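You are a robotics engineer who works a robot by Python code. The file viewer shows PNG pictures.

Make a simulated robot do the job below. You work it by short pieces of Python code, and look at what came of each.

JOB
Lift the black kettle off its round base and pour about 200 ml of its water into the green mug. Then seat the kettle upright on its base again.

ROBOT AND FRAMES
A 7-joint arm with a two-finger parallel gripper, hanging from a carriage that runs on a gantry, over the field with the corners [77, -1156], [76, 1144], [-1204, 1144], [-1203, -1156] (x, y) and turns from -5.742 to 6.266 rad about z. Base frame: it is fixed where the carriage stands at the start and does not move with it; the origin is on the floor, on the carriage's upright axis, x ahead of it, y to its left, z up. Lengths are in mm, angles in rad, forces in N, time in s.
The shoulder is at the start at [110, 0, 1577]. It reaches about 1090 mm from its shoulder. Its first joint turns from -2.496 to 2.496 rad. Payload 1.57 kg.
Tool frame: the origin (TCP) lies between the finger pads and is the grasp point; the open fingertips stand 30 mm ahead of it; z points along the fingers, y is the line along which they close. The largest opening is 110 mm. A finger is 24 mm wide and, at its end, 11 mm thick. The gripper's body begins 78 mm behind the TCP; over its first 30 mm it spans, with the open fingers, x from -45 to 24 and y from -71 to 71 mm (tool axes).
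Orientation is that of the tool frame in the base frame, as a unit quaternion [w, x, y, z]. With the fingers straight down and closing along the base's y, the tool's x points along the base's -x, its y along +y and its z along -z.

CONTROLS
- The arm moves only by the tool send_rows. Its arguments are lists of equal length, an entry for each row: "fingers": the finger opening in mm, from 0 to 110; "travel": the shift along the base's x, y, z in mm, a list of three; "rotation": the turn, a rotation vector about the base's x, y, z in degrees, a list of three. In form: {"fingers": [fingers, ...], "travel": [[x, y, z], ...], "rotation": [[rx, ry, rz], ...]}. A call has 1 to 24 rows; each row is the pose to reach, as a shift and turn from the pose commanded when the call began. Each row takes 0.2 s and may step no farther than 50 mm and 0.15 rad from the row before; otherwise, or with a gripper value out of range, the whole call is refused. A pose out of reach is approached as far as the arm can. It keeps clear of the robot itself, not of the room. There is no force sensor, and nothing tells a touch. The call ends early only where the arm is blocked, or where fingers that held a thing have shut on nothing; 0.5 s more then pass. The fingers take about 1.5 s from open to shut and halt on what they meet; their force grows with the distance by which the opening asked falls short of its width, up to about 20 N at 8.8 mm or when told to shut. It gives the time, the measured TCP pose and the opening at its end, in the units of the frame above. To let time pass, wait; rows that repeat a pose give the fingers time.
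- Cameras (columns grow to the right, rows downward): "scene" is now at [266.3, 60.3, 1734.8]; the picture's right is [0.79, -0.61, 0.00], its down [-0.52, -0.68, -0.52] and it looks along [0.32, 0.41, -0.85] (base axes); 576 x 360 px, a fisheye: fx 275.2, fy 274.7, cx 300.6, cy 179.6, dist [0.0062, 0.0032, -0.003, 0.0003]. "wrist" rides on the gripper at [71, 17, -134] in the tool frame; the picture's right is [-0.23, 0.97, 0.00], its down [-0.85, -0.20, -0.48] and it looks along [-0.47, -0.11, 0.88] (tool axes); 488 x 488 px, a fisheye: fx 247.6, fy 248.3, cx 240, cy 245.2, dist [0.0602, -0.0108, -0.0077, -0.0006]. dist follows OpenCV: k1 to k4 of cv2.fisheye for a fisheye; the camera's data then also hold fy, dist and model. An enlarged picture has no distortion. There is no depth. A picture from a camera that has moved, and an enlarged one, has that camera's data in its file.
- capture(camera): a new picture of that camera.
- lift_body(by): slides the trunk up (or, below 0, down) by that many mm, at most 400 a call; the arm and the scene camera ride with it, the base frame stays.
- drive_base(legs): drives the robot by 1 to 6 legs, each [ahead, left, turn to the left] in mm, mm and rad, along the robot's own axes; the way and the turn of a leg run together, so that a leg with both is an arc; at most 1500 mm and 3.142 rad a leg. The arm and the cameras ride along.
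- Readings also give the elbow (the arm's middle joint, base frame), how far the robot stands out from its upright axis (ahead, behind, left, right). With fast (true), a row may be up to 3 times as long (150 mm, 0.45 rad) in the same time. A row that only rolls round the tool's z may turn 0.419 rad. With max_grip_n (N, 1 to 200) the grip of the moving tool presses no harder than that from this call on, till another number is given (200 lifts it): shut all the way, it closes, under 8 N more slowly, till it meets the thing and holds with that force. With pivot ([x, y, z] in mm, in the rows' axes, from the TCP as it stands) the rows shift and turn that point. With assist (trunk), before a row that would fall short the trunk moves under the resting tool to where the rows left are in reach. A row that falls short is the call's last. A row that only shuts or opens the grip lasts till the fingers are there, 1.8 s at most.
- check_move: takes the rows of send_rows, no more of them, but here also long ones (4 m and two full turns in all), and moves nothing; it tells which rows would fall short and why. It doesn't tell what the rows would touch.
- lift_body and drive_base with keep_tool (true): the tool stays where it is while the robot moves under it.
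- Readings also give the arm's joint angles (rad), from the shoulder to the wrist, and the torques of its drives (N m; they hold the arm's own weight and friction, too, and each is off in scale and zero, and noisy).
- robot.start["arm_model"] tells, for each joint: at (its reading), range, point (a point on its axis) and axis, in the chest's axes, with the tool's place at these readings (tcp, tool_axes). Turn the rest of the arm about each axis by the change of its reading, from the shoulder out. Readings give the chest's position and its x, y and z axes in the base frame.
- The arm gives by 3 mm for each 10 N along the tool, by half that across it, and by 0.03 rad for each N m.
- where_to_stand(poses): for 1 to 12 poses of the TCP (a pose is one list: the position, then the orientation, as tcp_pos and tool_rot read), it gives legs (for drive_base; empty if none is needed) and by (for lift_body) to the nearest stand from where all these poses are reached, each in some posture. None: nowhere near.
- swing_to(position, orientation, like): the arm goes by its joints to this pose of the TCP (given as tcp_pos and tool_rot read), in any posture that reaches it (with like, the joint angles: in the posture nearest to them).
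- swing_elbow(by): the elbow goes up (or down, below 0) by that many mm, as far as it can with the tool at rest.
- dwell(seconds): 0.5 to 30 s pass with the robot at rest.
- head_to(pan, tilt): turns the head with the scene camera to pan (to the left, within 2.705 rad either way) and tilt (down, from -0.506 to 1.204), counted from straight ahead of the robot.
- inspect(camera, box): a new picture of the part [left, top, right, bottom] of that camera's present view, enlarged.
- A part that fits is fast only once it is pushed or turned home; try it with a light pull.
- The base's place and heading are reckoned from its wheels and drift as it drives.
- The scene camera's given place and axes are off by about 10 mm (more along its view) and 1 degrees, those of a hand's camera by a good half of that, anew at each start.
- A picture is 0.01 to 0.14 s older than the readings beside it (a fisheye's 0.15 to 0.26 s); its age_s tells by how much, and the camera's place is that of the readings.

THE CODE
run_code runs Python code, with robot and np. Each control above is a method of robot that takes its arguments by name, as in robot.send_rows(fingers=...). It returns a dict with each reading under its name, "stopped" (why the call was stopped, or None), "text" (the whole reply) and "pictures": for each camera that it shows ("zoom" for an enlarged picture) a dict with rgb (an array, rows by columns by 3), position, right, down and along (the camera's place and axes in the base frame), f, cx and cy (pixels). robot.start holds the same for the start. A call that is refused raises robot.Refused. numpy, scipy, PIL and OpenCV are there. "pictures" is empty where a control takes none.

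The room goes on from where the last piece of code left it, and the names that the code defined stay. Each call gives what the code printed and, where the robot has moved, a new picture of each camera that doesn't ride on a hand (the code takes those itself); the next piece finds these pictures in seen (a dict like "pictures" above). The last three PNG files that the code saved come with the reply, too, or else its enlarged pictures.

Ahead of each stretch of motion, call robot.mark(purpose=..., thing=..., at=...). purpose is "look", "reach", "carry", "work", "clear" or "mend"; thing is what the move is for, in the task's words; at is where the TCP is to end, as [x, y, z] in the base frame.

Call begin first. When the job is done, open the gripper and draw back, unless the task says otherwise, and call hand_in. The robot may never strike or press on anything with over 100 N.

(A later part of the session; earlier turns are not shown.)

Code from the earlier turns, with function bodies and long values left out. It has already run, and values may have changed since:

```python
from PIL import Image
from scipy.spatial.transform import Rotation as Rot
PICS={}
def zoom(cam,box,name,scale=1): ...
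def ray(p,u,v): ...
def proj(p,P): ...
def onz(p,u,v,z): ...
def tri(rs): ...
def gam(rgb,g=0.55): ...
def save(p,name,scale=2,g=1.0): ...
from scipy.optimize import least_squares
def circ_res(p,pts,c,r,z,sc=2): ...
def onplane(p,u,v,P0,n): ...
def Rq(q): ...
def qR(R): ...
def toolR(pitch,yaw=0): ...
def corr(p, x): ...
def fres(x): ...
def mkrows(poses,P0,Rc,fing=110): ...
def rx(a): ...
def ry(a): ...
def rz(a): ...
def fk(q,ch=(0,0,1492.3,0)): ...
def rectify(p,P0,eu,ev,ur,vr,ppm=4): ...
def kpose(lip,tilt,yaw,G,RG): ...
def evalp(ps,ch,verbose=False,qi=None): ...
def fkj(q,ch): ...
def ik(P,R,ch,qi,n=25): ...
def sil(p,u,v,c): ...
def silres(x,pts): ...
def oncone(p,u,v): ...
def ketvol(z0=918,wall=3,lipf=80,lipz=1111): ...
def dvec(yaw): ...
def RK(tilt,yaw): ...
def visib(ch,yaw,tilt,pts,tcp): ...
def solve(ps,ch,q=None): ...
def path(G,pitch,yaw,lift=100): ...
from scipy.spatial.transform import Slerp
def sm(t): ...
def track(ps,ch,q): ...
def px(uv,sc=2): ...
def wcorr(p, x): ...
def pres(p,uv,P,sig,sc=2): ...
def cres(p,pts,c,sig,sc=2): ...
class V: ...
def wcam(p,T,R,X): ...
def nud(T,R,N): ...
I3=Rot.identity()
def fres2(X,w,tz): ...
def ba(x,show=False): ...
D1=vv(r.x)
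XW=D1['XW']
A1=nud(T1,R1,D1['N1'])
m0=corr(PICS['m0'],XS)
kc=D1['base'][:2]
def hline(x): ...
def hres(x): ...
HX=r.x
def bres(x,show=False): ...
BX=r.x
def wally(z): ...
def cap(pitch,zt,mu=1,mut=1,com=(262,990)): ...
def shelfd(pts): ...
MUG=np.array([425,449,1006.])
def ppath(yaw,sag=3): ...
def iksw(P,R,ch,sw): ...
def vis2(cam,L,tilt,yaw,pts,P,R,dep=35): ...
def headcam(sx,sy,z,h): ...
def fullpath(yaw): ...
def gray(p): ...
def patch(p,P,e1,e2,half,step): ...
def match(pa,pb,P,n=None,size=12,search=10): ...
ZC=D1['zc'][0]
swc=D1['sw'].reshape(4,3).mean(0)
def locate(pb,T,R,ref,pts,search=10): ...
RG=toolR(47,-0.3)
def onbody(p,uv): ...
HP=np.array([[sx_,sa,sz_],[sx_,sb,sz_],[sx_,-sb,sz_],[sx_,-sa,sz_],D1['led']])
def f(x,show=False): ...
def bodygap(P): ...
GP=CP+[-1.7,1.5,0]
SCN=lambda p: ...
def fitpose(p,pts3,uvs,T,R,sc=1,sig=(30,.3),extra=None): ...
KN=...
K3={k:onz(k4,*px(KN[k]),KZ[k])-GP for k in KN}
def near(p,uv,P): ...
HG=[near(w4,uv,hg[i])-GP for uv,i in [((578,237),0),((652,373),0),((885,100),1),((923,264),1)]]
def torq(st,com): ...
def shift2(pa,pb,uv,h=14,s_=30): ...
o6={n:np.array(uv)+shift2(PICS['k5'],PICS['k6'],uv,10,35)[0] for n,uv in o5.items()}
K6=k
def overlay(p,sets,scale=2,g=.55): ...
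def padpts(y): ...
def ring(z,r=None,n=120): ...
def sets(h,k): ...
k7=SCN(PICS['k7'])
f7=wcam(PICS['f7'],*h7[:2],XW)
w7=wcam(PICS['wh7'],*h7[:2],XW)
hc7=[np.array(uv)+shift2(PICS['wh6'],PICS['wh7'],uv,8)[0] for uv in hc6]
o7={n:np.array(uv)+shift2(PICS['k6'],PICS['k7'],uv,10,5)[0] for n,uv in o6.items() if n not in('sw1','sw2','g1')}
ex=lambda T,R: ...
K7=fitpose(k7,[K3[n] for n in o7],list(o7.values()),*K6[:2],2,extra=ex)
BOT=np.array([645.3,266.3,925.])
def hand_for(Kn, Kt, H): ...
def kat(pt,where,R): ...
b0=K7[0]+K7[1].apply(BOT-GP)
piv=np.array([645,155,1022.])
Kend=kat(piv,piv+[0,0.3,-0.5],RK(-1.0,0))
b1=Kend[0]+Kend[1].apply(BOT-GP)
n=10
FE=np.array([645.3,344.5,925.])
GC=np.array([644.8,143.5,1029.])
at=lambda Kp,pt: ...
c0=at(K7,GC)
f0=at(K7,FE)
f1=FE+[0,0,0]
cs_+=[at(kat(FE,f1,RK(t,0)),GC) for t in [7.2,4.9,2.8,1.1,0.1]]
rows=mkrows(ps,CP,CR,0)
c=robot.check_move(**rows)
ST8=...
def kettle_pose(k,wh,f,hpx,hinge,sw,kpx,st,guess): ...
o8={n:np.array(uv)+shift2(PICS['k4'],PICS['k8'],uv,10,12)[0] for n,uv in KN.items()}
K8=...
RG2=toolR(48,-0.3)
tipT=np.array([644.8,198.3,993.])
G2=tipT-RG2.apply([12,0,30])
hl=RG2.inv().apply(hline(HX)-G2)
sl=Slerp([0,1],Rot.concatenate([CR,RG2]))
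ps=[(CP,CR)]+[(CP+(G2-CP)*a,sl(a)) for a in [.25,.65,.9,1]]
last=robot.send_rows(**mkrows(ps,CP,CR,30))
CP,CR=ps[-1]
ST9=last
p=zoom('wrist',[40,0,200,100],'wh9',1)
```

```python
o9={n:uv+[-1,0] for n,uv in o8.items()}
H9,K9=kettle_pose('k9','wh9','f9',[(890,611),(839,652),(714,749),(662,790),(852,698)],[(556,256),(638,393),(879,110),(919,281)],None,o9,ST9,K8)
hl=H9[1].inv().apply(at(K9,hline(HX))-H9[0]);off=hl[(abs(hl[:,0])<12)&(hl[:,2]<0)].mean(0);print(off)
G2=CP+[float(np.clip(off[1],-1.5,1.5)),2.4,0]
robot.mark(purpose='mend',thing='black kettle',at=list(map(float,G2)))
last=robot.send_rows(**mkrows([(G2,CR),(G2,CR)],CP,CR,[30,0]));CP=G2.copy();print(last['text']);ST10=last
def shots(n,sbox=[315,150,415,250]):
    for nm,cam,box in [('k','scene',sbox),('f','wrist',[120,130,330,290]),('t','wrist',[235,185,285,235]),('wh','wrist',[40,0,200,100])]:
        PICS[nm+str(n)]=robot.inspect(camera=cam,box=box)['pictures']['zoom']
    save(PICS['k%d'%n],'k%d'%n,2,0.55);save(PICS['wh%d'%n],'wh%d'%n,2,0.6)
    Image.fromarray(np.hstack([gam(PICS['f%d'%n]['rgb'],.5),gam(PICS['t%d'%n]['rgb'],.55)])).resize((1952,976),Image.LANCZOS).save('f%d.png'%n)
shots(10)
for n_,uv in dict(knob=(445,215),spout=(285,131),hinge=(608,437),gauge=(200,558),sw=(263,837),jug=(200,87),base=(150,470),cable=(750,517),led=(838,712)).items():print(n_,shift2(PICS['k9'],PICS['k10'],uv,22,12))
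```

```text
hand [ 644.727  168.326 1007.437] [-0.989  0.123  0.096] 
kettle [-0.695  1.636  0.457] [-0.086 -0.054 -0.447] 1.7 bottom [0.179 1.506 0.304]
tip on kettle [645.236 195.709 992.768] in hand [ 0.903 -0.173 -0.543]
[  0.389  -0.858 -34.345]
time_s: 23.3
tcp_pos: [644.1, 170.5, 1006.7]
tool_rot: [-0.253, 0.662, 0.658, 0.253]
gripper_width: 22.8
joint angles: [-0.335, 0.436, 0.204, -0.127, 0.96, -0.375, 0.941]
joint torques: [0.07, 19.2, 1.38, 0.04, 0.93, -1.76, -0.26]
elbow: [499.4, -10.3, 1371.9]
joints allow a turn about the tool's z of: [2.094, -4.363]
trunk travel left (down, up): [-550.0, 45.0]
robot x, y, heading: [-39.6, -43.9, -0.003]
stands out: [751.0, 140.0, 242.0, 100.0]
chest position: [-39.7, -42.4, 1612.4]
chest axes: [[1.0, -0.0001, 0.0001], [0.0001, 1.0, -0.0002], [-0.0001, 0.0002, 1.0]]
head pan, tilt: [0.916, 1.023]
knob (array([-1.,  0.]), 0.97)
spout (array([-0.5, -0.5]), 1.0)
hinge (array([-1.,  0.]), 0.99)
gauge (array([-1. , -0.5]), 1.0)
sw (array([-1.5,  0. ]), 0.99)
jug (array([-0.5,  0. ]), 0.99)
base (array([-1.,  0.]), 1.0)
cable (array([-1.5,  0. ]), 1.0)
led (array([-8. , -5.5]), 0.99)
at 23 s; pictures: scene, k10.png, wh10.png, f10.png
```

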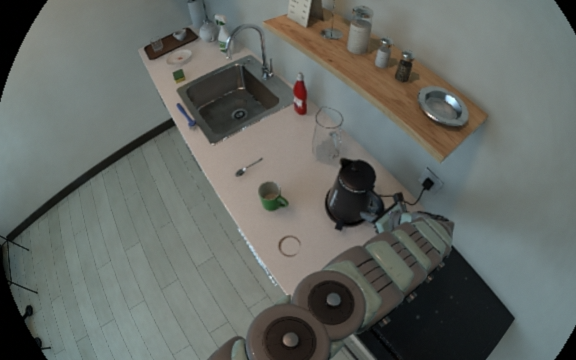

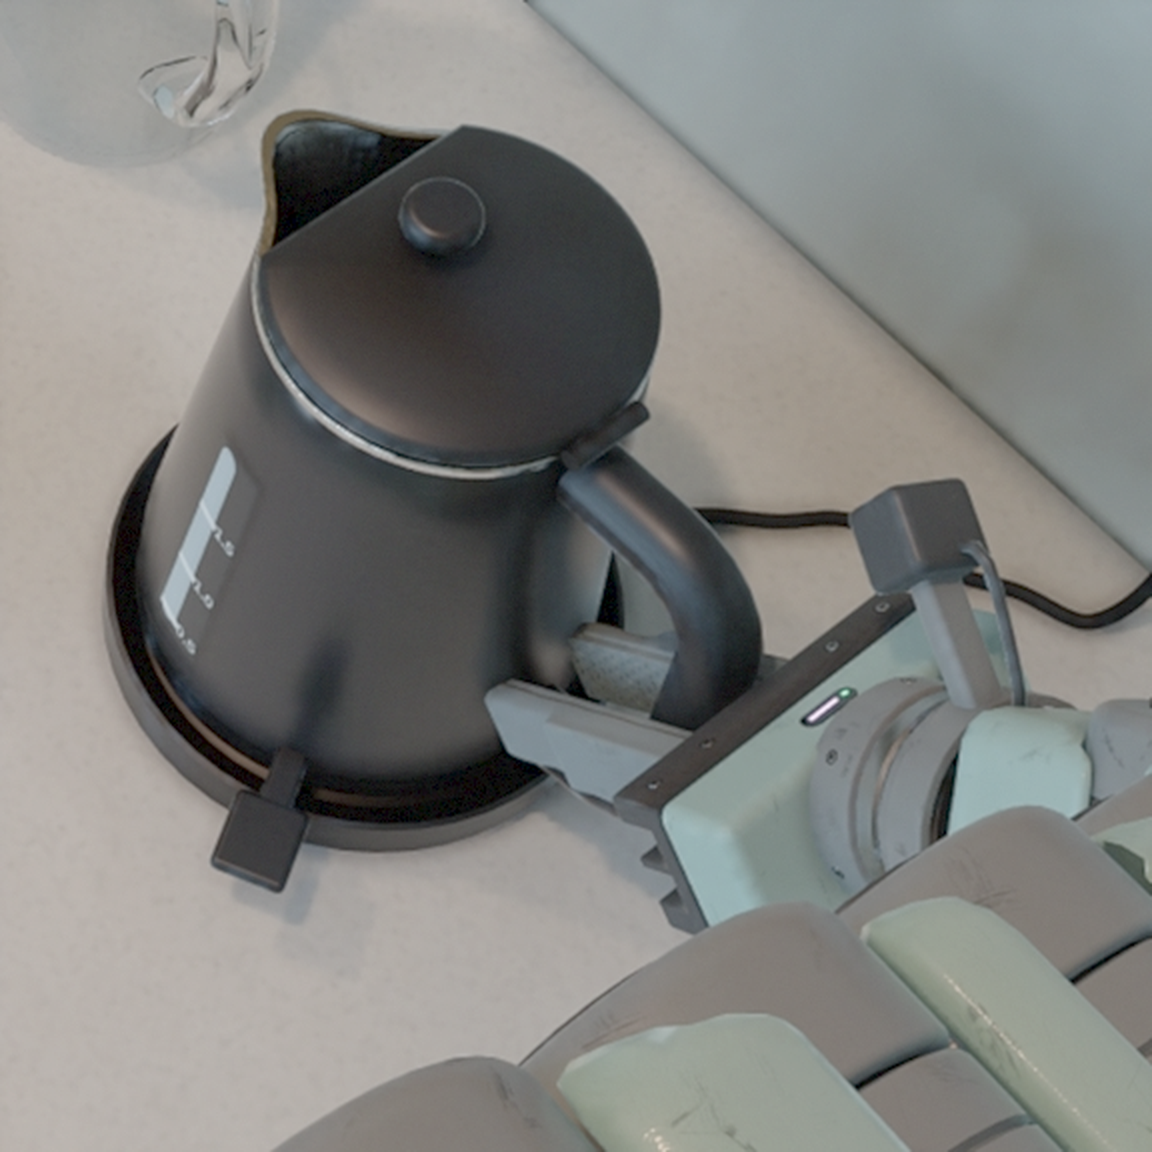

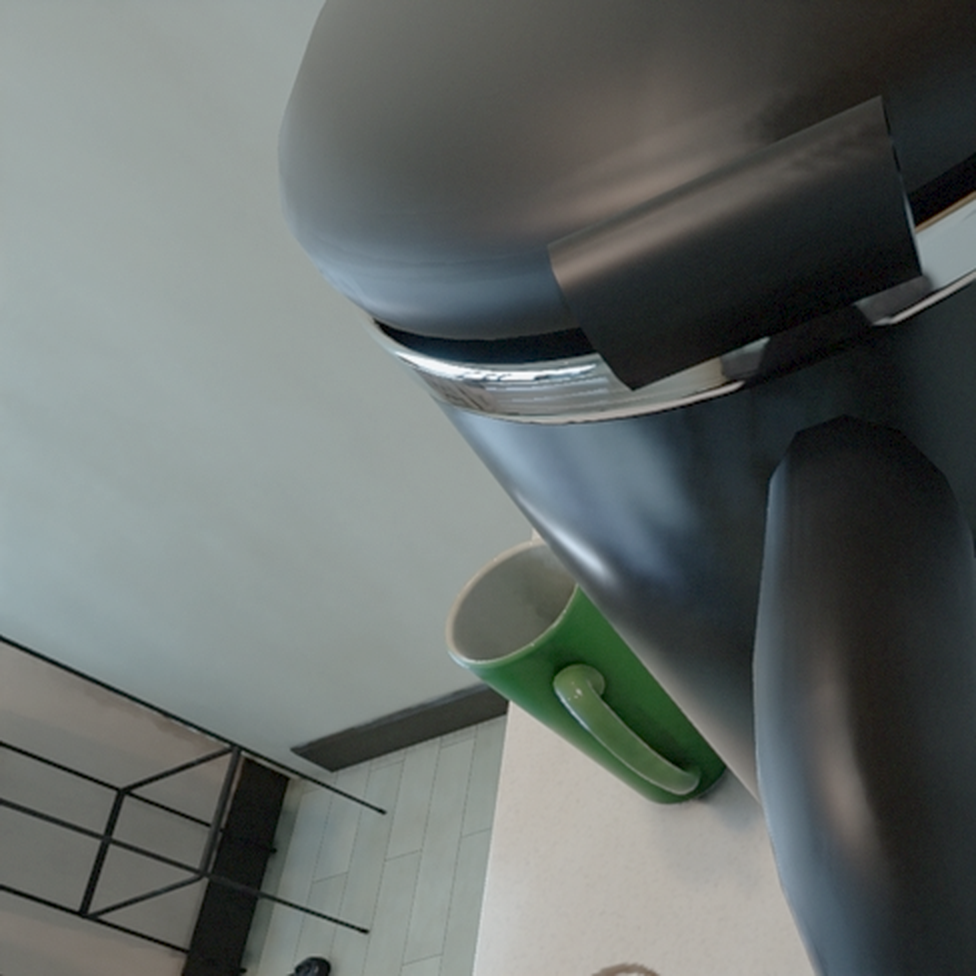

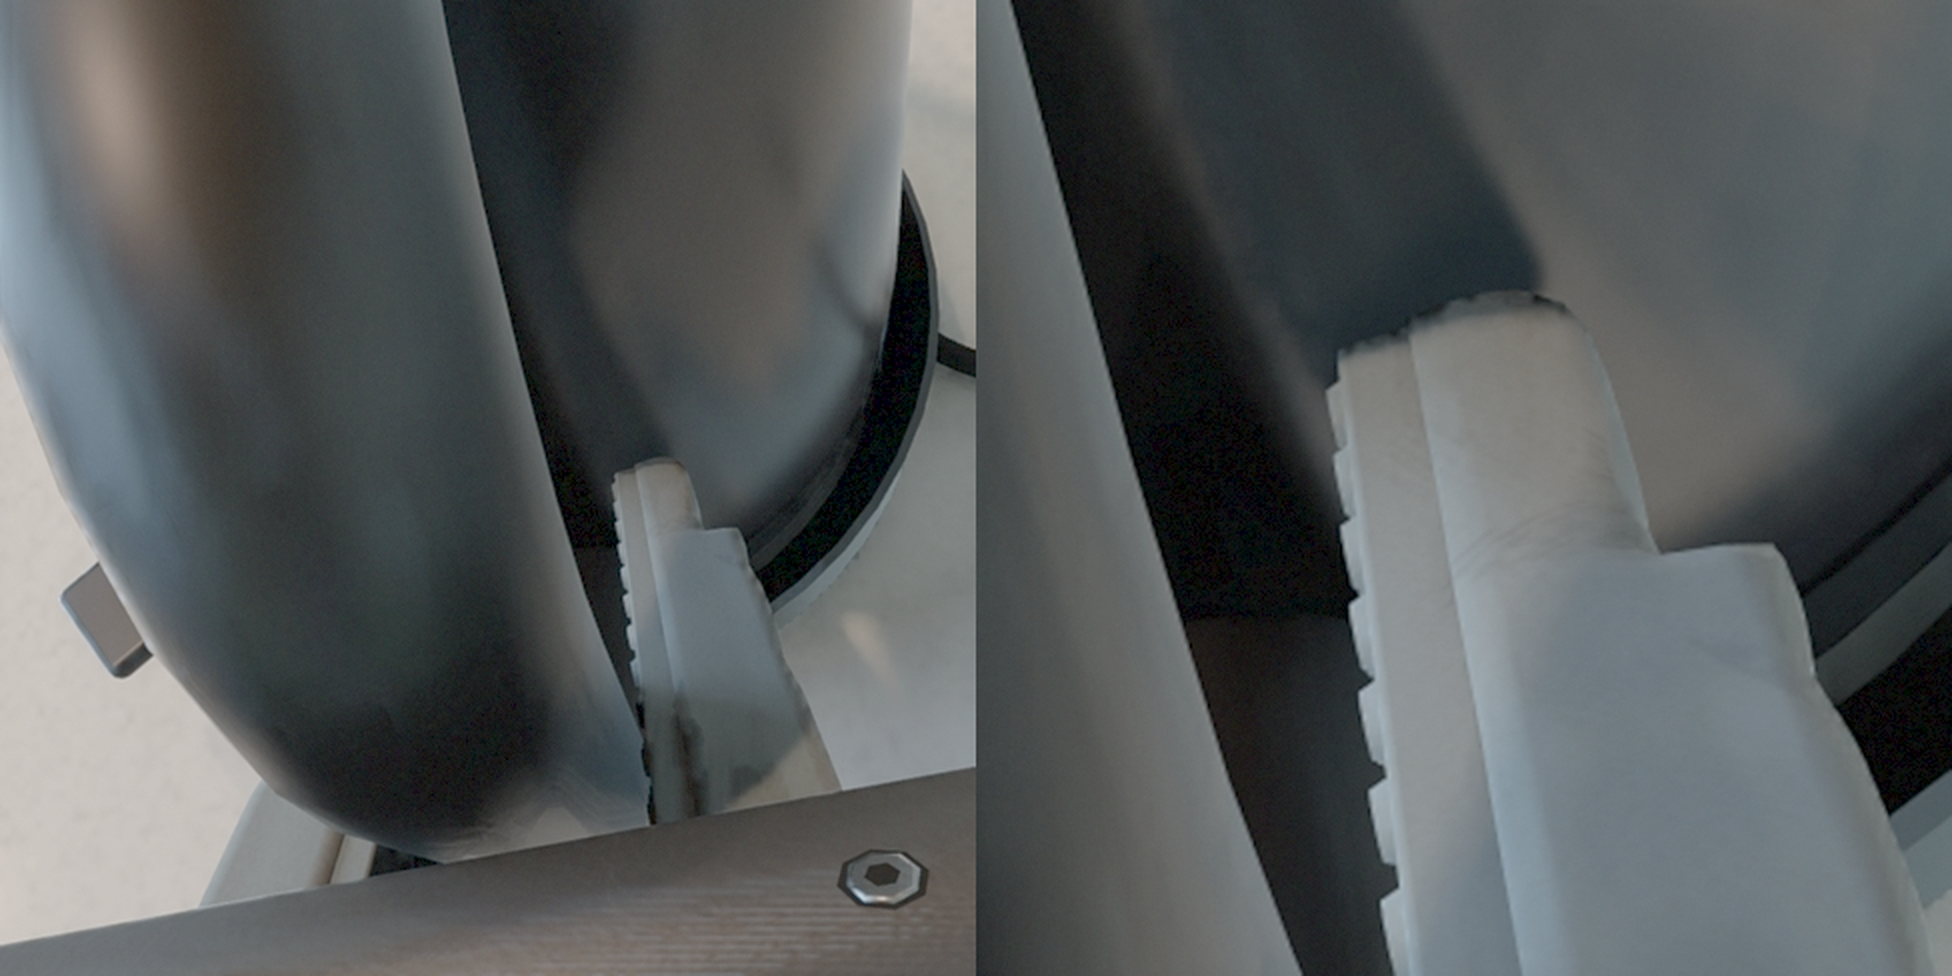

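```python
o10={n:uv+[-1,0] for n,uv in o9.items()};hc10=[(547,245),(633,390),(882,96),(923,274)]
hp10=[(882,607),(832,647),(707,744),(654,785),(845,693)]
H10,K10=kettle_pose('k10','wh10','f10',hp10,hc10,None,o10,ST10,K9)
ps=[(G2+[0,0,z],RK(-t,0)*RG2) for z,t in zip([1,3,6,11,17,23,28,31,32],[.6,1.4,2.0,2.4,2.5,2.5,2.5,2.5,2.5])]
robot.mark(purpose='carry',thing='black kettle',at=list(map(float,ps[-1][0])))
last=robot.send_rows(**mkrows(ps,CP,CR,0));CP,CR=ps[-1];print(last['text']);ST11=last
shots(11)
```

```text
hand [ 644.485  170.216 1007.409] [-1.057  0.091 -0.043] 
kettle [-0.782  1.553  1.056] [-0.067  0.076 -0.258] 1.6 bottom [-0.429  1.455  0.936]
tip on kettle [645.287 197.659 992.099] in hand [ 0.991 -0.013 -0.215]
time_s: 25.5
tcp_pos: [642.4, 170.4, 1037.7]
tool_rot: [-0.26, 0.658, 0.656, 0.261]
gripper_width: 22.8
joint angles: [-0.347, 0.483, 0.234, -0.18, 0.941, -0.367, 0.85]
joint torques: [1.18, 43.94, 2.44, 5.96, 3.14, -5.01, -0.14]
elbow: [510.4, -16.0, 1409.3]
joints allow a turn about the tool's z of: [2.094, -4.538]
trunk travel left (down, up): [-550.0, 45.0]
robot x, y, heading: [-39.7, -43.9, -0.003]
stands out: [748.0, 140.0, 242.0, 100.0]
chest position: [-40.3, -42.6, 1612.4]
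chest axes: [[1.0, -0.0001, -0.0009], [0.0001, 1.0, -0.0004], [0.0009, 0.0004, 1.0]]
head pan, tilt: [0.916, 1.023]
at 25 s; pictures: scene, k11.png, wh11.png, f11.png
```

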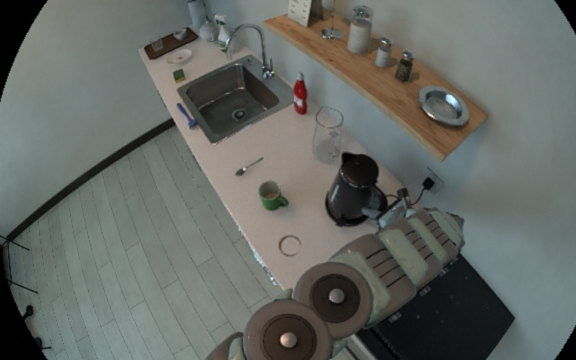

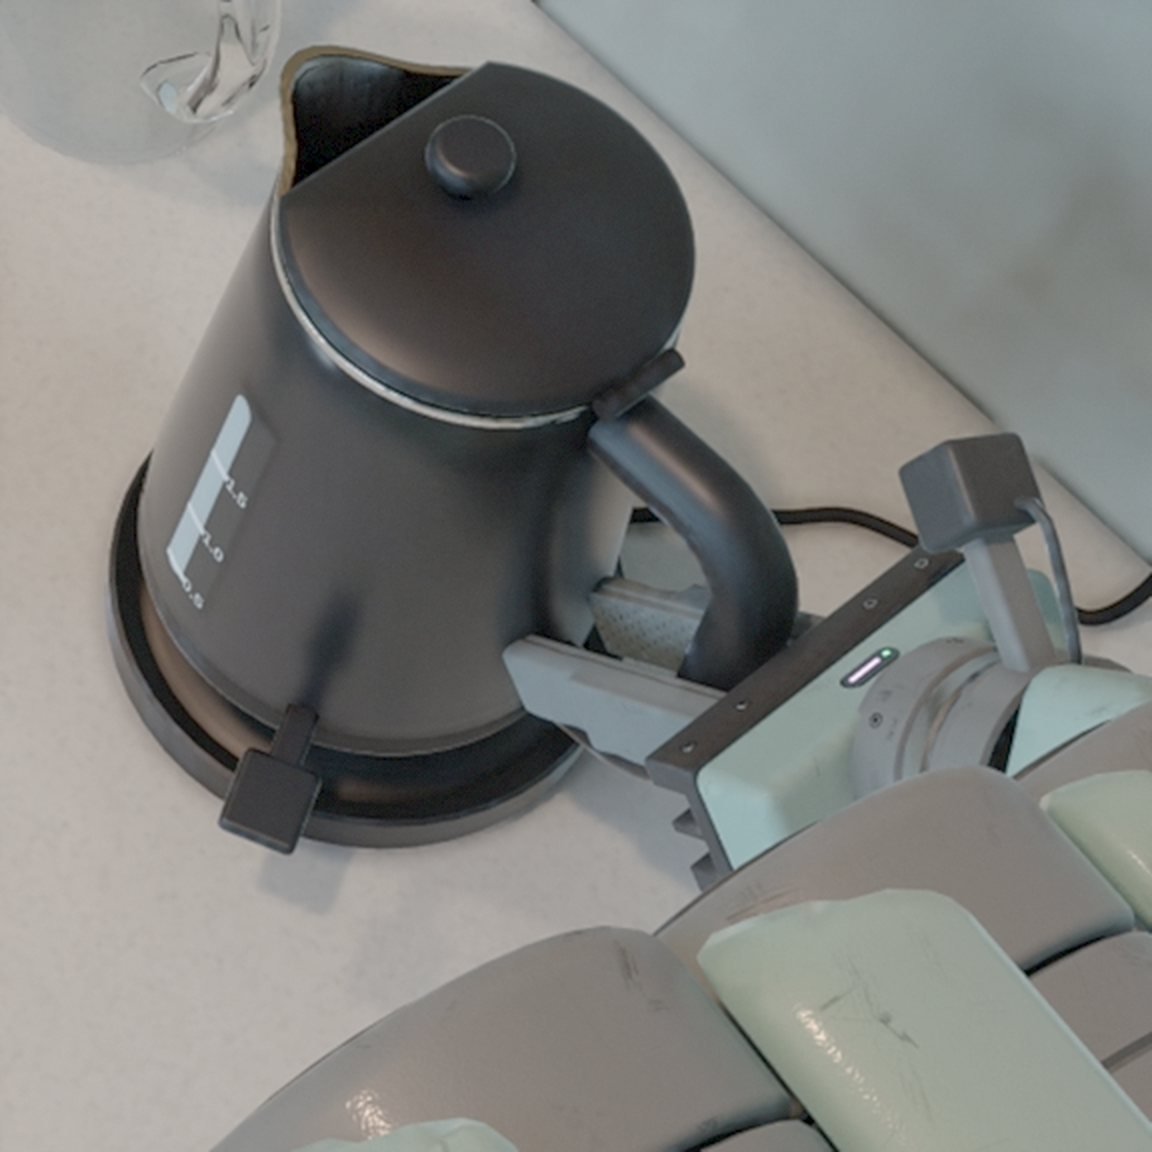

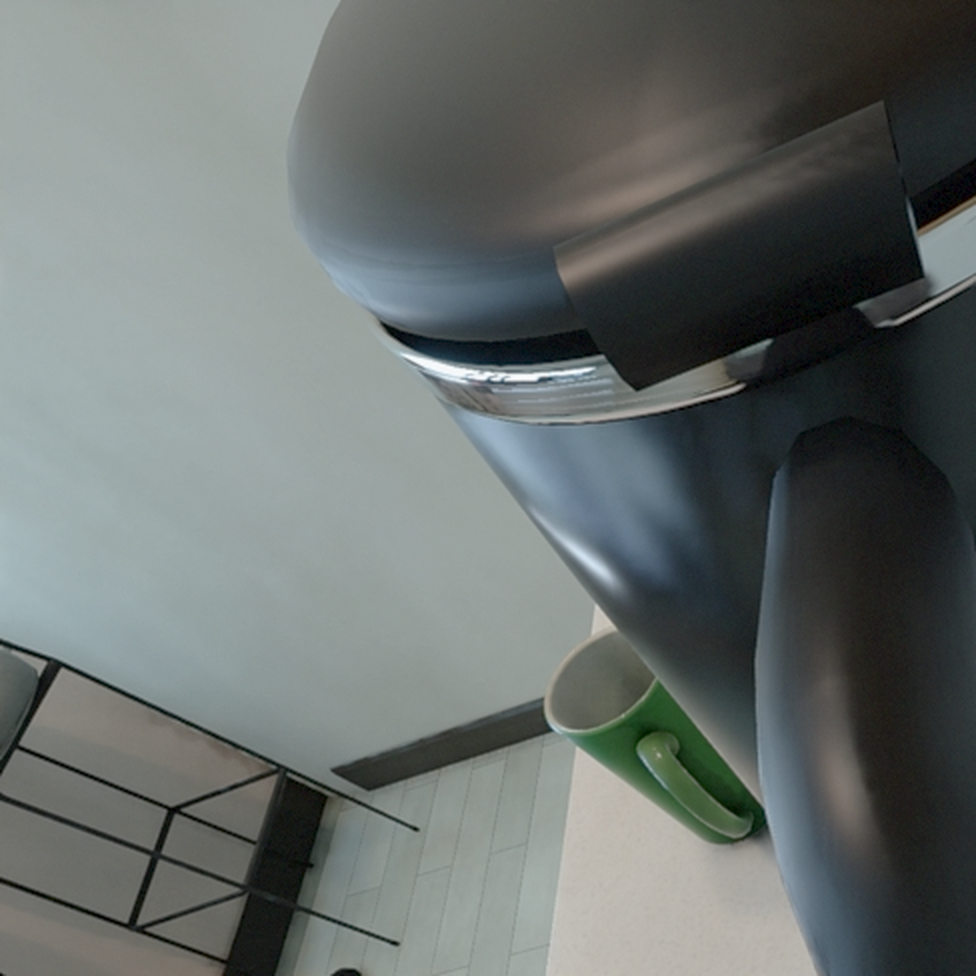

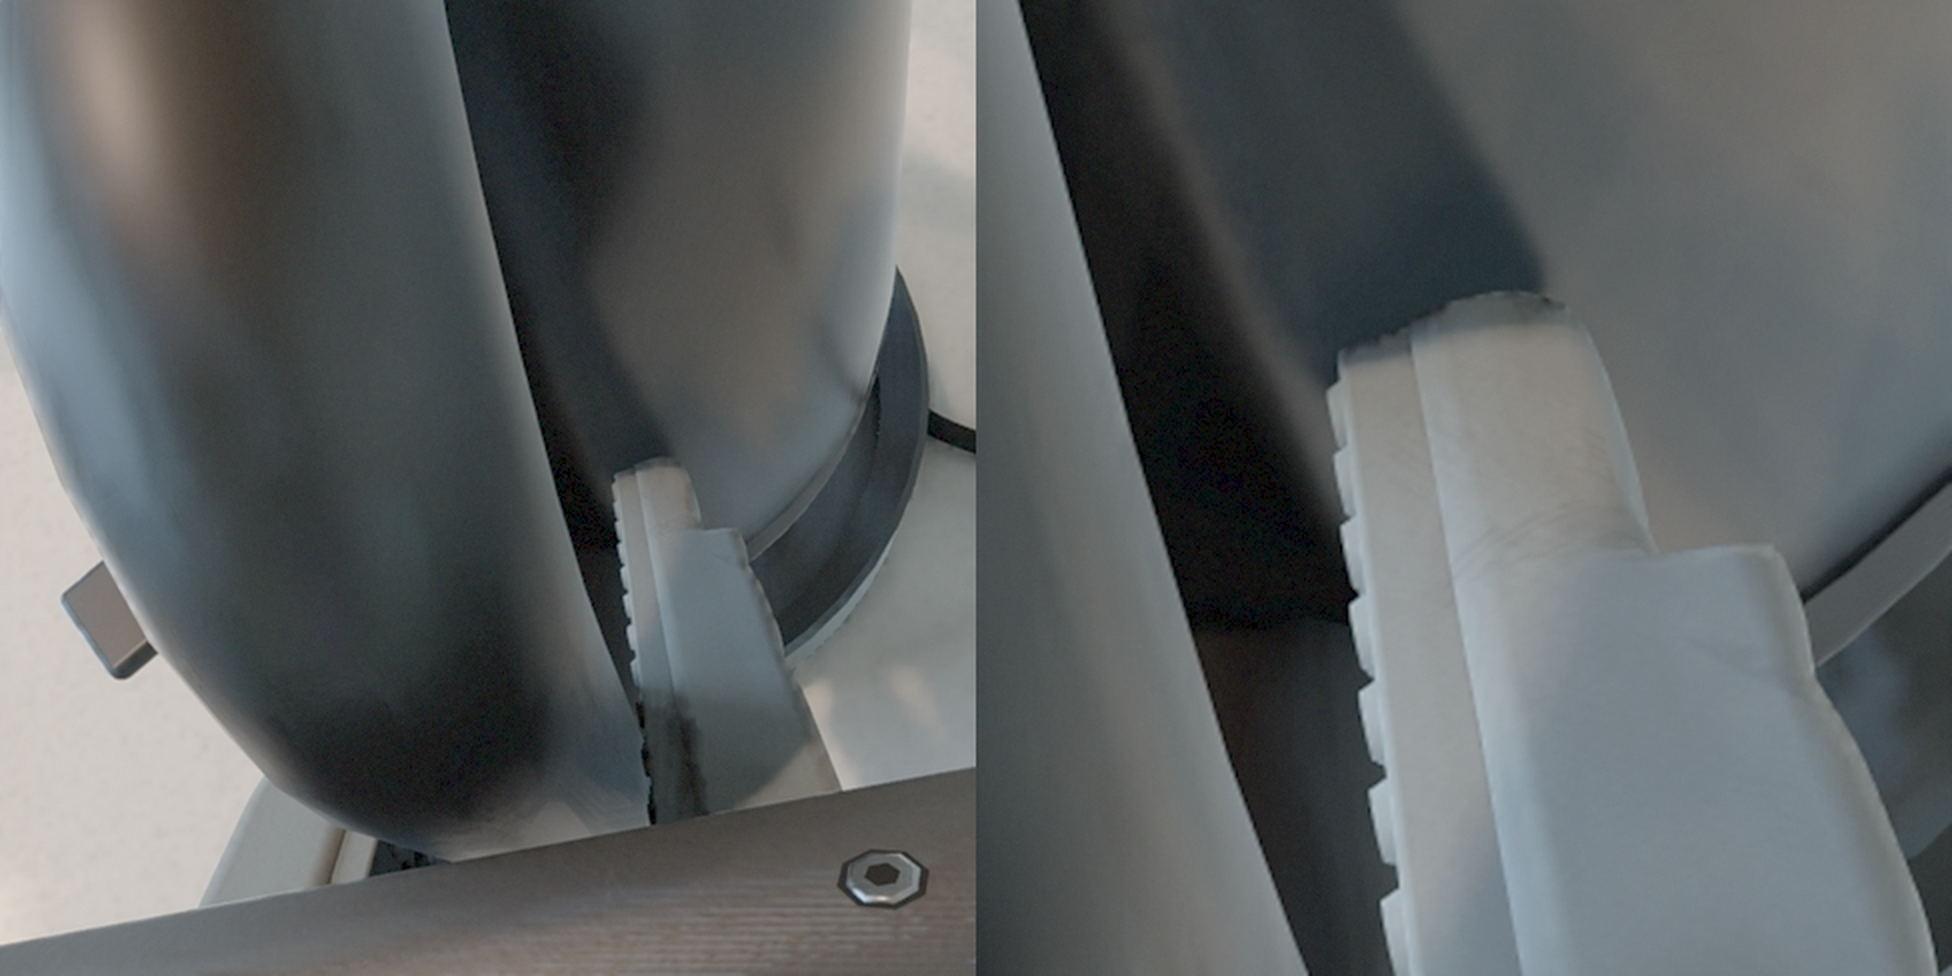

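```python
o11={n:np.array(uv)+shift2(PICS['k10'],PICS['k11'],uv,12,40)[0] for n,uv in o10.items() if n not in('sw1','sw2')}
hc11=[(553,249),(637,391),(884,101),(925,277)]
H11,K11=kettle_pose('k11','wh11','f11',[(922,563),(870,603),(742,705),(687,748),(886,653)],hc11,None,o11,ST11,(K10[0]+[0,0,30],K10[1]))
print('cmd',CP,np.degrees((CR*RG.inv()).as_rotvec()))
wm=wcam(PICS['wm1'],*A1,XW)
ht=tri([ray(m0,*px((690,600))),ray(wm,*px((577,603)))]);print('mug handle root',ht)
hd=(ht[0]-MUG)*[1,1,0];hd/=np.linalg.norm(hd);hn=np.cross(hd,[0,0,1])
MH=np.array([onplane(m0,*px(uv),MUG,hn) for uv in [(690,600),(750,615),(800,660),(830,710),(810,750),(740,750)]]);print(hd,np.c_[(MH-MUG)@hd,MH[:,2]].T)
def rout(z):t=(z-930)/187;return BX[0]+(BX[1]-BX[0])*t+4*BX[2]*t*(1-t)
g=2.0;X_,Y_,Z_=np.meshgrid(np.arange(-80,80,g)+g/2,np.arange(-80,80,g)+g/2,np.arange(941,1119,g)+g/2);m_=np.hypot(X_,Y_)<rout(Z_)-2.8;Y_,Z_=Y_[m_],Z_[m_]
vol=lambda t,lf=76:((-(Y_-lf)*np.sin(np.radians(t))+(Z_-1119)*np.cos(np.radians(t)))<0).sum()*g**3/1e3
print([(Z_<z).sum()*8e-3 for z in [971,1002,1034]],[(t,round(vol(t)),round(vol(t,55))) for t in range(50,90,4)])
LIP=np.array([645.8,345,1119.])
KS=np.vstack([ring(z,n=48) for z in np.arange(925,1120,12)]+[[LIP+[x,-abs(x)*.6-d*.55,-d] for x in [-12,-6,0,6,12] for d in [0,8,16,24,32]],D1['sw'].reshape(4,3)-[0,0,6]])
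MS=np.vstack([MUG+np.c_[39.5*np.cos(a),39.5*np.sin(a),0*a-d] for a in [np.linspace(0,6.28,60)] for d in [0,20,45,70]]+[MH+[0,0,6],MH+6*hd])
from scipy.spatial import cKDTree
MT=cKDTree(MS)
def clear(Kp):
    S_=at(Kp,KS);inb=np.hypot(*(S_[:,:2]-kc).T)<92
    return MT.query(S_)[0].min(),(S_[:,2]-np.where(inb,933,ZC)).min()
HREF,KREF=H11,K11
def hand(Kp):return hand_for(KREF,Kp,HREF)
def pourK(t,yaw,z,back=17):L=MUG-back*dvec(yaw);return kat(LIP,[L[0],L[1],z],RK(t,yaw))
for t in [50,56,62,68,74,80]:print(t,[(z,np.round(clear(pourK(t,54,z)))) for z in [1020,1030,1045]],np.round(hand(pourK(t,54,1030))[0]))
```

```text
hand [ 643.235  169.538 1038.928] [ 0.272 -0.08   0.141] 
kettle [-2.482  0.981 32.321] [ 1.137  0.177 -0.105] 49.5 bottom [-2.543  2.582 34.366]
tip on kettle [645.799 197.58  992.322] in hand [ 0.865  0.255 -0.246]
cmd [ 643.79   171.709 1039.265] [1.5   0.005 0.   ]
mug handle root (array([442.69 , 414.004, 987.177]), [2.5212163560616228, 2.521216356061803])
[ 0.451 -0.892 -0.   ] [[ 38.158  51.738  61.746  67.079  60.899  43.515]
 [980.885 986.141 975.879 958.932 935.279 919.333]]
[np.float64(514.624), np.float64(997.088), np.float64(1468.704)] [(50, 1328, 1667), (54, 1122, 1508), (58, 922, 1323), (62, 735, 1135), (66, 564, 955), (70, 412, 784), (74, 280, 623), (78, 168, 474), (82, 79, 339), (86, 19, 217)]
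50 [(1020, array([ 10., -16.])), (1030, array([19., -6.])), (1045, array([31.,  9.]))] [ 600.  322. 1093.]
56 [(1020, array([12.,  0.])), (1030, array([22., 10.])), (1045, array([36., 25.]))] [ 594.  326. 1113.]
62 [(1020, array([15., 18.])), (1030, array([25., 28.])), (1045, array([39., 43.]))] [ 586.  332. 1133.]
68 [(1020, array([17., 15.])), (1030, array([27., 25.])), (1045, array([41., 40.]))] [ 577.  339. 1151.]
74 [(1020, array([19., 35.])), (1030, array([28., 45.])), (1045, array([43., 60.]))] [ 566.  347. 1169.]
80 [(1020, array([21., 54.])), (1030, array([30., 64.])), (1045, array([44., 79.]))] [ 553.  356. 1184.]
at 25 s; pictures: none, as the robot has not moved
```

```python
chn=(*ST11['chest position'],0);qn=np.array(ST11['joint angles'])
def kettle_of(H):D=H[1]*HREF[1].inv();return H[0]+D.apply(KREF[0]-HREF[0]),D*KREF[1]
TILT0,YAW=60,54
Hend=hand(pourK(TILT0,YAW,1034))
def carry(Hs,He,ts,te,n,bow=45,zb=0,tp=1.3,yp=1.0):
    out=[];Ks=kettle_of(Hs);Ke=kettle_of(He);es=(Ks[1]*RK(ts,0).inv()).as_rotvec();ee=(Ke[1]*RK(te,YAW).inv()).as_rotvec()
    for i in range(0,n+1):
        t=i/n;a=0.25*t+0.75*sm(t)
        Rk=Rot.from_rotvec(es*(1-a)+ee*a)*RK(ts+(te-ts)*a**tp,YAW*a**yp)
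        P=Hs[0]+(He[0]-Hs[0])*a+np.array([-bow,0,zb])*np.sin(np.pi*a)
        out.append((P,Rk*KREF[1].inv()*HREF[1]))
    return out
for bow,zb,tp,yp in [(30,0,1.3,1),(50,0,1.3,1),(50,0,1.3,1.3),(60,10,1.3,1.3),(50,-5,1.7,1.3)]:
    ps=carry((CP,CR),Hend,-2.4,TILT0,10,bow,zb,tp,yp)
    sd=[]
    for P,R in ps:
        o=[]
        for sw in [-.3,-.9,-1.57]:
            q,e,pts=iksw(P,R,chn,sw);o.append(round(shelfd(pts)) if e<3 else -1)
        sd.append(o)
    print(bow,zb,tp,yp,'\n shelf',sd,'\n mug/floor',np.round([clear(kettle_of(H)) for H in ps]).T.tolist(),robot.check_move(**mkrows(ps[1:]+[hand(pourK(t,YAW,1022)) for t in [66,72,78,82]],CP,CR,0))['text'][:150])
```

```text
30 0 1.3 1 
 shelf [[168, 154, 158], [155, 141, 145], [128, 116, 118], [94, 78, 76], [72, 57, 50], [61, 54, 50], [69, 61, 57], [85, 81, 79], [103, 102, 100], [119, 119, 119], [129, 129, 129]] 
 mug/floor [[138.0, 125.0, 105.0, 83.0, 63.0, 50.0, 42.0, 40.0, 35.0, 32.0, 28.0], [26.0, 29.0, 31.0, 29.0, 29.0, 29.0, 23.0, 19.0, 20.0, 23.0, 26.0]] every row is in reach
50 0 1.3 1 
 shelf [[168, 154, 158], [156, 142, 145], [132, 118, 119], [101, 84, 81], [84, 68, 62], [77, 68, 65], [86, 77, 74], [97, 93, 91], [110, 109, 107], [121, 121, 121], [129, 129, 129]] 
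 mug/floor [[138.0, 123.0, 99.0, 72.0, 50.0, 35.0, 29.0, 31.0, 31.0, 30.0, 28.0], [26.0, 29.0, 31.0, 29.0, 29.0, 29.0, 23.0, 19.0, 20.0, 23.0, 26.0]] every row is in reach
50 0 1.3 1.3 
 shelf [[168, 154, 158], [158, 143, 146], [138, 122, 122], [110, 92, 87], [92, 76, 69], [84, 74, 71], [89, 80, 76], [97, 93, 91], [109, 108, 107], [121, 121, 121], [129, 129, 129]] 
 mug/floor [[138.0, 125.0, 103.0, 76.0, 53.0, 38.0, 30.0, 31.0, 31.0, 30.0, 28.0], [26.0, 29.0, 31.0, 29.0, 29.0, 29.0, 23.0, 19.0, 20.0, 23.0, 26.0]] every row is in reach
60 10 1.3 1.3 
 shelf [[168, 154, 158], [157, 142, 145], [136, 121, 121], [110, 94, 88], [93, 79, 72], [89, 78, 75], [94, 87, 84], [102, 97, 96], [111, 111, 110], [121, 121, 121], [129, 129, 129]] 
 mug/floor [[138.0, 124.0, 100.0, 71.0, 47.0, 34.0, 28.0, 31.0, 31.0, 31.0, 28.0], [26.0, 31.0, 35.0, 35.0, 38.0, 39.0, 32.0, 26.0, 24.0, 24.0, 26.0]] every row is in reach
50 -5 1.7 1.3 
 shelf [[168, 154, 158], [162, 146, 150], [147, 132, 132], [124, 106, 104], [100, 81, 72], [84, 72, 65], [79, 70, 66], [88, 83, 80], [103, 100, 98], [118, 118, 118], [129, 129, 129]] 
 mug/floor [[138.0, 125.0, 101.0, 72.0, 46.0, 30.0, 25.0, 27.0, 31.0, 31.0, 28.0], [26.0, 29.0, 35.0, 35.0, 36.0, 39.0, 29.0, 23.0, 21.0, 23.0, 26.0]] every row is in reach
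at 25 s; pictures: scene
```

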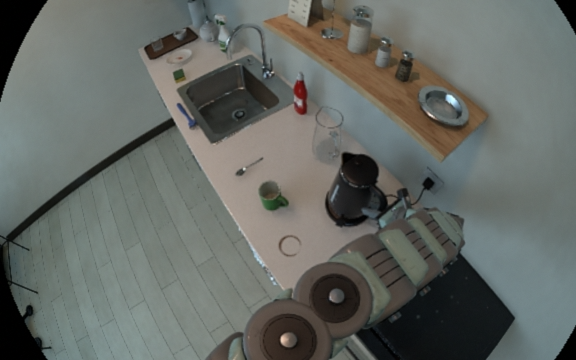

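```python
CARG=dict(bow=72,zb=12,tp=1.3,yp=1.45)
ps=carry((CP,CR),Hend,-2.4,TILT0,22,**CARG)[1:]
sd=[min(shelfd(r_[2]) for r_ in [iksw(P,R,chn,sw) for sw in [-.3,-.9,-1.57]]) for P,R in ps];cl=np.array([clear(kettle_of(H)) for H in ps])
print(min(sd),cl.min(0))
rows=mkrows(ps,CP,CR,0);c=robot.check_move(**rows);print(c['text'])
PICS['m11']=robot.inspect(camera='scene',box=[246,170,296,220])['pictures']['zoom']
HLIFT=(CP.copy(),CR)
if 'every row' in c['text'] and min(sd)>80 and cl.min()>19:
    robot.mark(purpose='carry',thing='black kettle',at=list(map(float,ps[-1][0])))
    last=robot.send_rows(**rows);CP,CR=ps[-1];print(last['text'],CP,qR(CR));ST12=last
    PICS['wh12']=robot.inspect(camera='wrist',box=[40,0,200,100])['pictures']['zoom'];save(PICS['wh12'],'wh12',2,.6)
    p=zoom('scene',[240,150,380,260],'k12',2);save(p,'k12',2,.7)
    p=zoom('scene',[246,170,296,220],'m12',2);save(p,'m12',2,.7)
```

```text
83.59562295092928 [23.228 24.405]
every row is in reach
time_s: 30.9
tcp_pos: [585.4, 328.4, 1130.2]
tool_rot: [0.148, 0.302, 0.941, -0.046]
gripper_width: 22.8
joint angles: [-1.381, 0.51, 0.419, -0.099, -0.297, -0.346, 1.306]
joint torques: [1.91, 32.9, 7.79, 12.25, -2.01, 4.43, -0.22]
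elbow: [354.6, 291.2, 1502.2]
joints allow a turn about the tool's z of: [1.745, -4.712]
trunk travel left (down, up): [-550.0, 45.0]
robot x, y, heading: [-39.7, -43.9, -0.003]
stands out: [658.0, 141.0, 477.0, 100.0]
chest position: [-40.9, -42.1, 1646.0]
chest axes: [[1.0, 0.0001, -0.0011], [-0.0001, 1.0, -0.0003], [0.0011, 0.0003, 1.0]]
head pan, tilt: [0.916, 1.023] [ 588.881  329.821 1130.565] [0.1482091064083517, 0.3038726938005301, 0.9399743455148191, -0.04629985436299808]
k12 {'position': array([ 225.3,   18.1, 1889.2]), 'right': array([ 0.793, -0.609, -0.   ]), 'down': array([-0.52 , -0.678, -0.52 ]), 'along': array([ 0.316,  0.412, -0.854]), 'f': 1074.4, 'cx': 247.4, 'cy': 181.0, 'age_s': 0.194} (576, 576, 3)
m12 {'position': array([ 225.3,   18.1, 1889.2]), 'right': array([ 0.793, -0.609, -0.   ]), 'down': array([-0.52 , -0.678, -0.52 ]), 'along': array([ 0.316,  0.412, -0.854]), 'f': 2148.8, 'cx': 523.3, 'cy': 164.5, 'age_s': 0.196} (576, 576, 3)
at 32 s; pictures: scene, wh12.png, k12.png, m12.png
```

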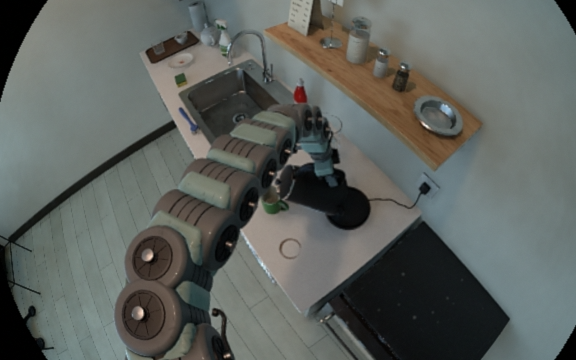

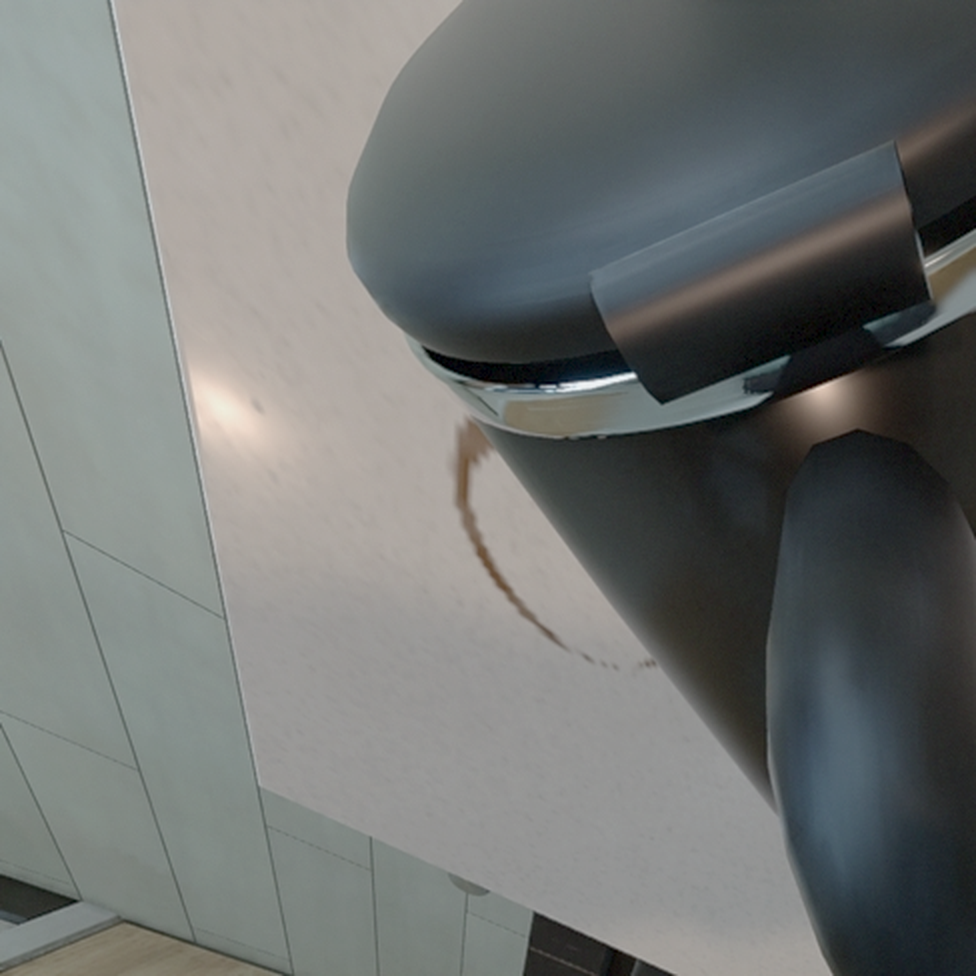

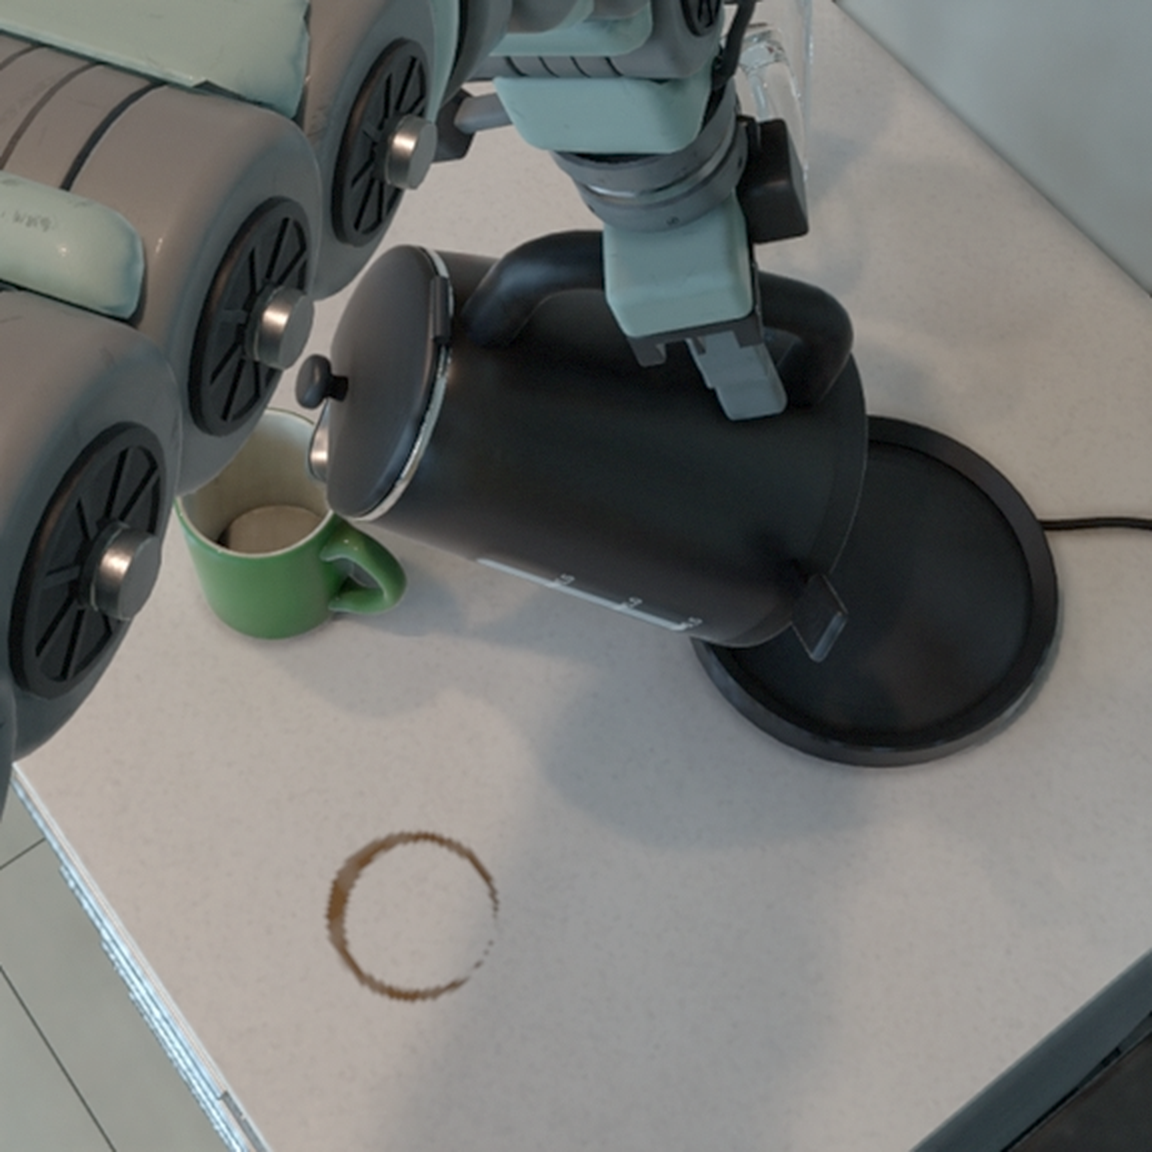

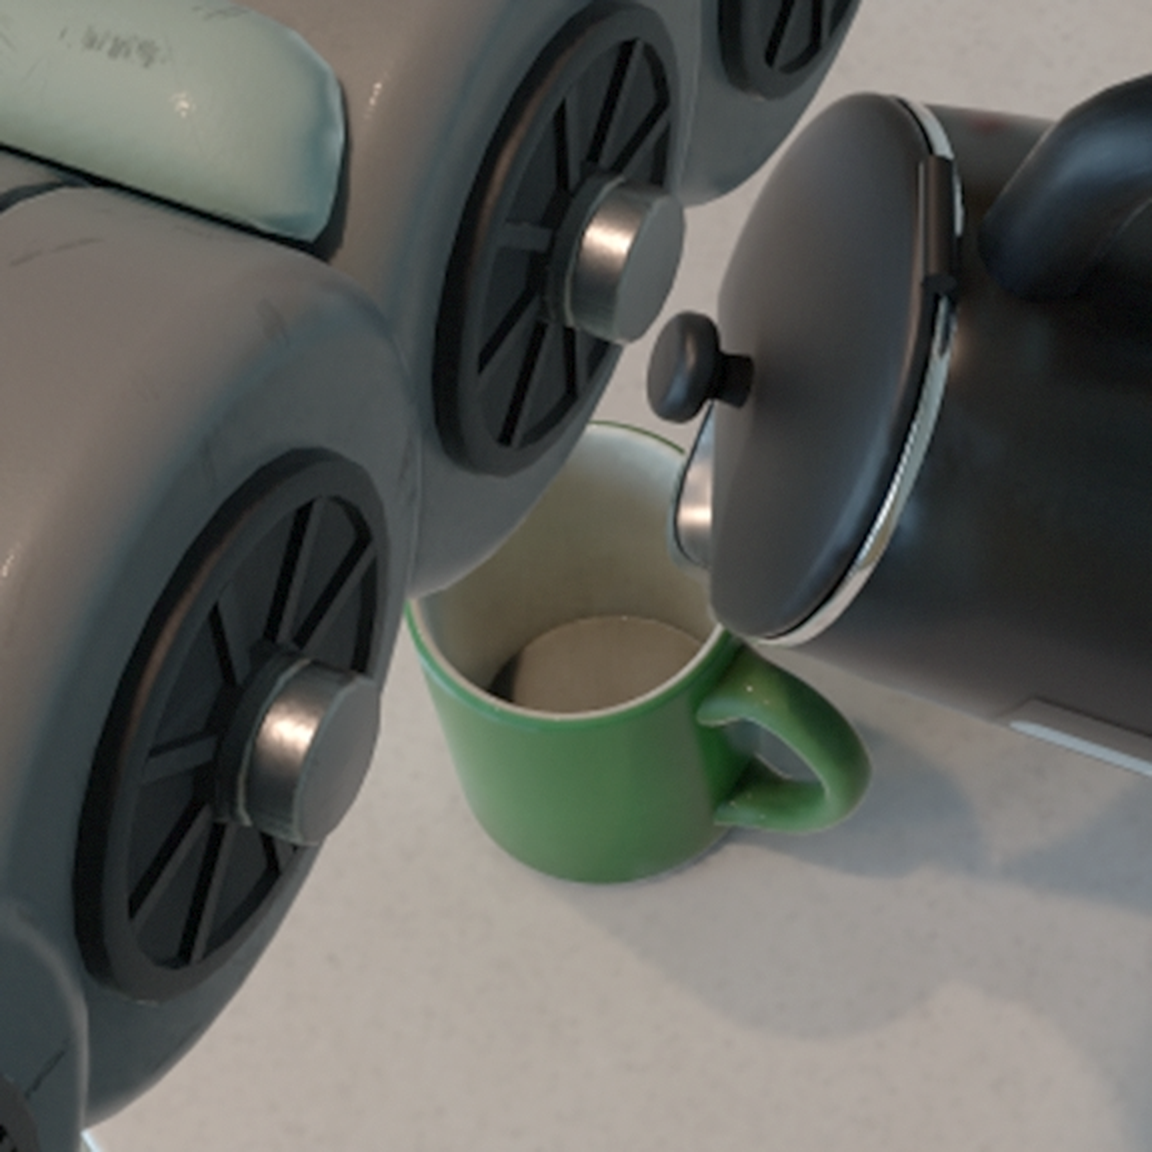

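```python
k12=SCN(PICS['k12']);m12=SCN(PICS['m12'])
mr12=[(600,424),(640,432),(680,452),(410,610),(425,650),(465,690),(520,714),(575,720),(630,707),(685,675),(722,632)]
print('mug',least_squares(lambda x:cres(m12,mr12,np.r_[x[:2],1006,x[2]],.5),[425,449,37]).x)
b12=[(870,416),(940,432),(1000,472),(1043,530),(1058,600),(1040,670),(990,725),(900,753),(820,745),(750,712),(700,655)]
print('base',least_squares(lambda x:cres(k12,b12,np.r_[x[:2],932.5,x[2]],.5),[645,266,88]).x)
print('base floor',least_squares(lambda x:cres(k12,[(872,441),(930,455),(985,490),(1020,545),(1030,600),(1020,655)],np.r_[kc,x],.5),[925,80]).x)
def kfit(st,wh,hinge,obs,guess,off=np.array([.5,-.3,.7])):
    Hs=(np.array(st['tcp_pos'])+off,Rq(st['tool_rot']))
    def f(x):
        H=nud(*Hs,x[:6]);Kp=nud(*guess,x[6:]);w=wcam(PICS[wh],*H,XW)
        tip=GP+Kp[1].inv().apply(H[0]+H[1].apply([12,0,30])-Kp[0]);rel=((H[1]*RG.inv()).inv()*Kp[1]).as_rotvec()
        return np.concatenate([pres(w,uv,Kp[0]+Kp[1].apply(P),.15) for P,uv in zip(HG,hinge)]+[pres(p,uv,at(Kp,P),1) for p,uv,P in obs]+[x[:3]/1,x[3:6]/.003,[(tip[0]-645.5)/.5,(tip[1]-197.6-.11*(tip[2]-992.3))/.3,(tip[2]-992.3)/3],rel[1:]/.006])
    r=least_squares(f,np.zeros(12),x_scale='jac',loss='soft_l1');H=nud(*Hs,r.x[:6]);Kp=nud(*guess,r.x[6:])
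    up=Kp[1].apply([0,0,1]);L=at(Kp,LIP)-MUG
    print('tilt %.2f in-hand'%np.degrees(np.arccos(up[2])),np.degrees(((H[1]*RG.inv()).inv()*Kp[1]).as_rotvec()),'tip',GP+Kp[1].inv().apply(H[0]+H[1].apply([12,0,30])-Kp[0]),'lip fwd,left,up',np.round([L@dvec(YAW),L@dvec(YAW+90),L[2]],1),'hand',H[0],'res',np.abs(r.fun).max().round(1))
    return H,Kp
hc12=[(591,275),(662,404),(897,141),(931,300)]
kfit(ST11,'wh11',hc11,[],K11)
kfit(ST12,'wh12',hc12,[],kettle_of((CP,CR)))
H12,K12=kfit(ST12,'wh12',hc12,[(m12,(668,366),K3['knob']+GP),(m12,(938,285),K3['hl']+GP),(m12,(935,163),K3['hr']+GP),(k12,(814,615),swc)],kettle_of((CP,CR)))
Image.fromarray(overlay(k12,[(at(K12,np.vstack([ring(928),ring(1117,58.7),LIP,np.array(list(K3.values()))+GP])),(0,255,0)),(MS,(255,0,0))])).save('o1.png')
print(proj(m12,at(K12,LIP))*2)
```

```text
mug [425.187 449.331  37.857]
base [644.149 267.621  90.209]
base floor [928.575  77.113]
tilt 1.21 in-hand [0.954 0.087 0.005] tip [645.355 197.596 992.313] lip fwd,left,up [-238.3  -43.4  148.5] hand [ 642.9  170.1 1038.4] res 0.6
tilt 61.72 in-hand [-0.895  0.124 -0.02 ] tip [645.426 197.833 994.411] lip fwd,left,up [-19.6   4.4  22.1] hand [ 585.9  328.1 1130.9] res 0.7
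tilt 61.62 in-hand [-0.829  0.13  -0.033] tip [645.417 197.816 994.393] lip fwd,left,up [-23.4   3.2  22.5] hand [ 589.825  326.76  1130.985] res 3.9
[[667.628 532.683]]
at 32 s; pictures: o1.png
```

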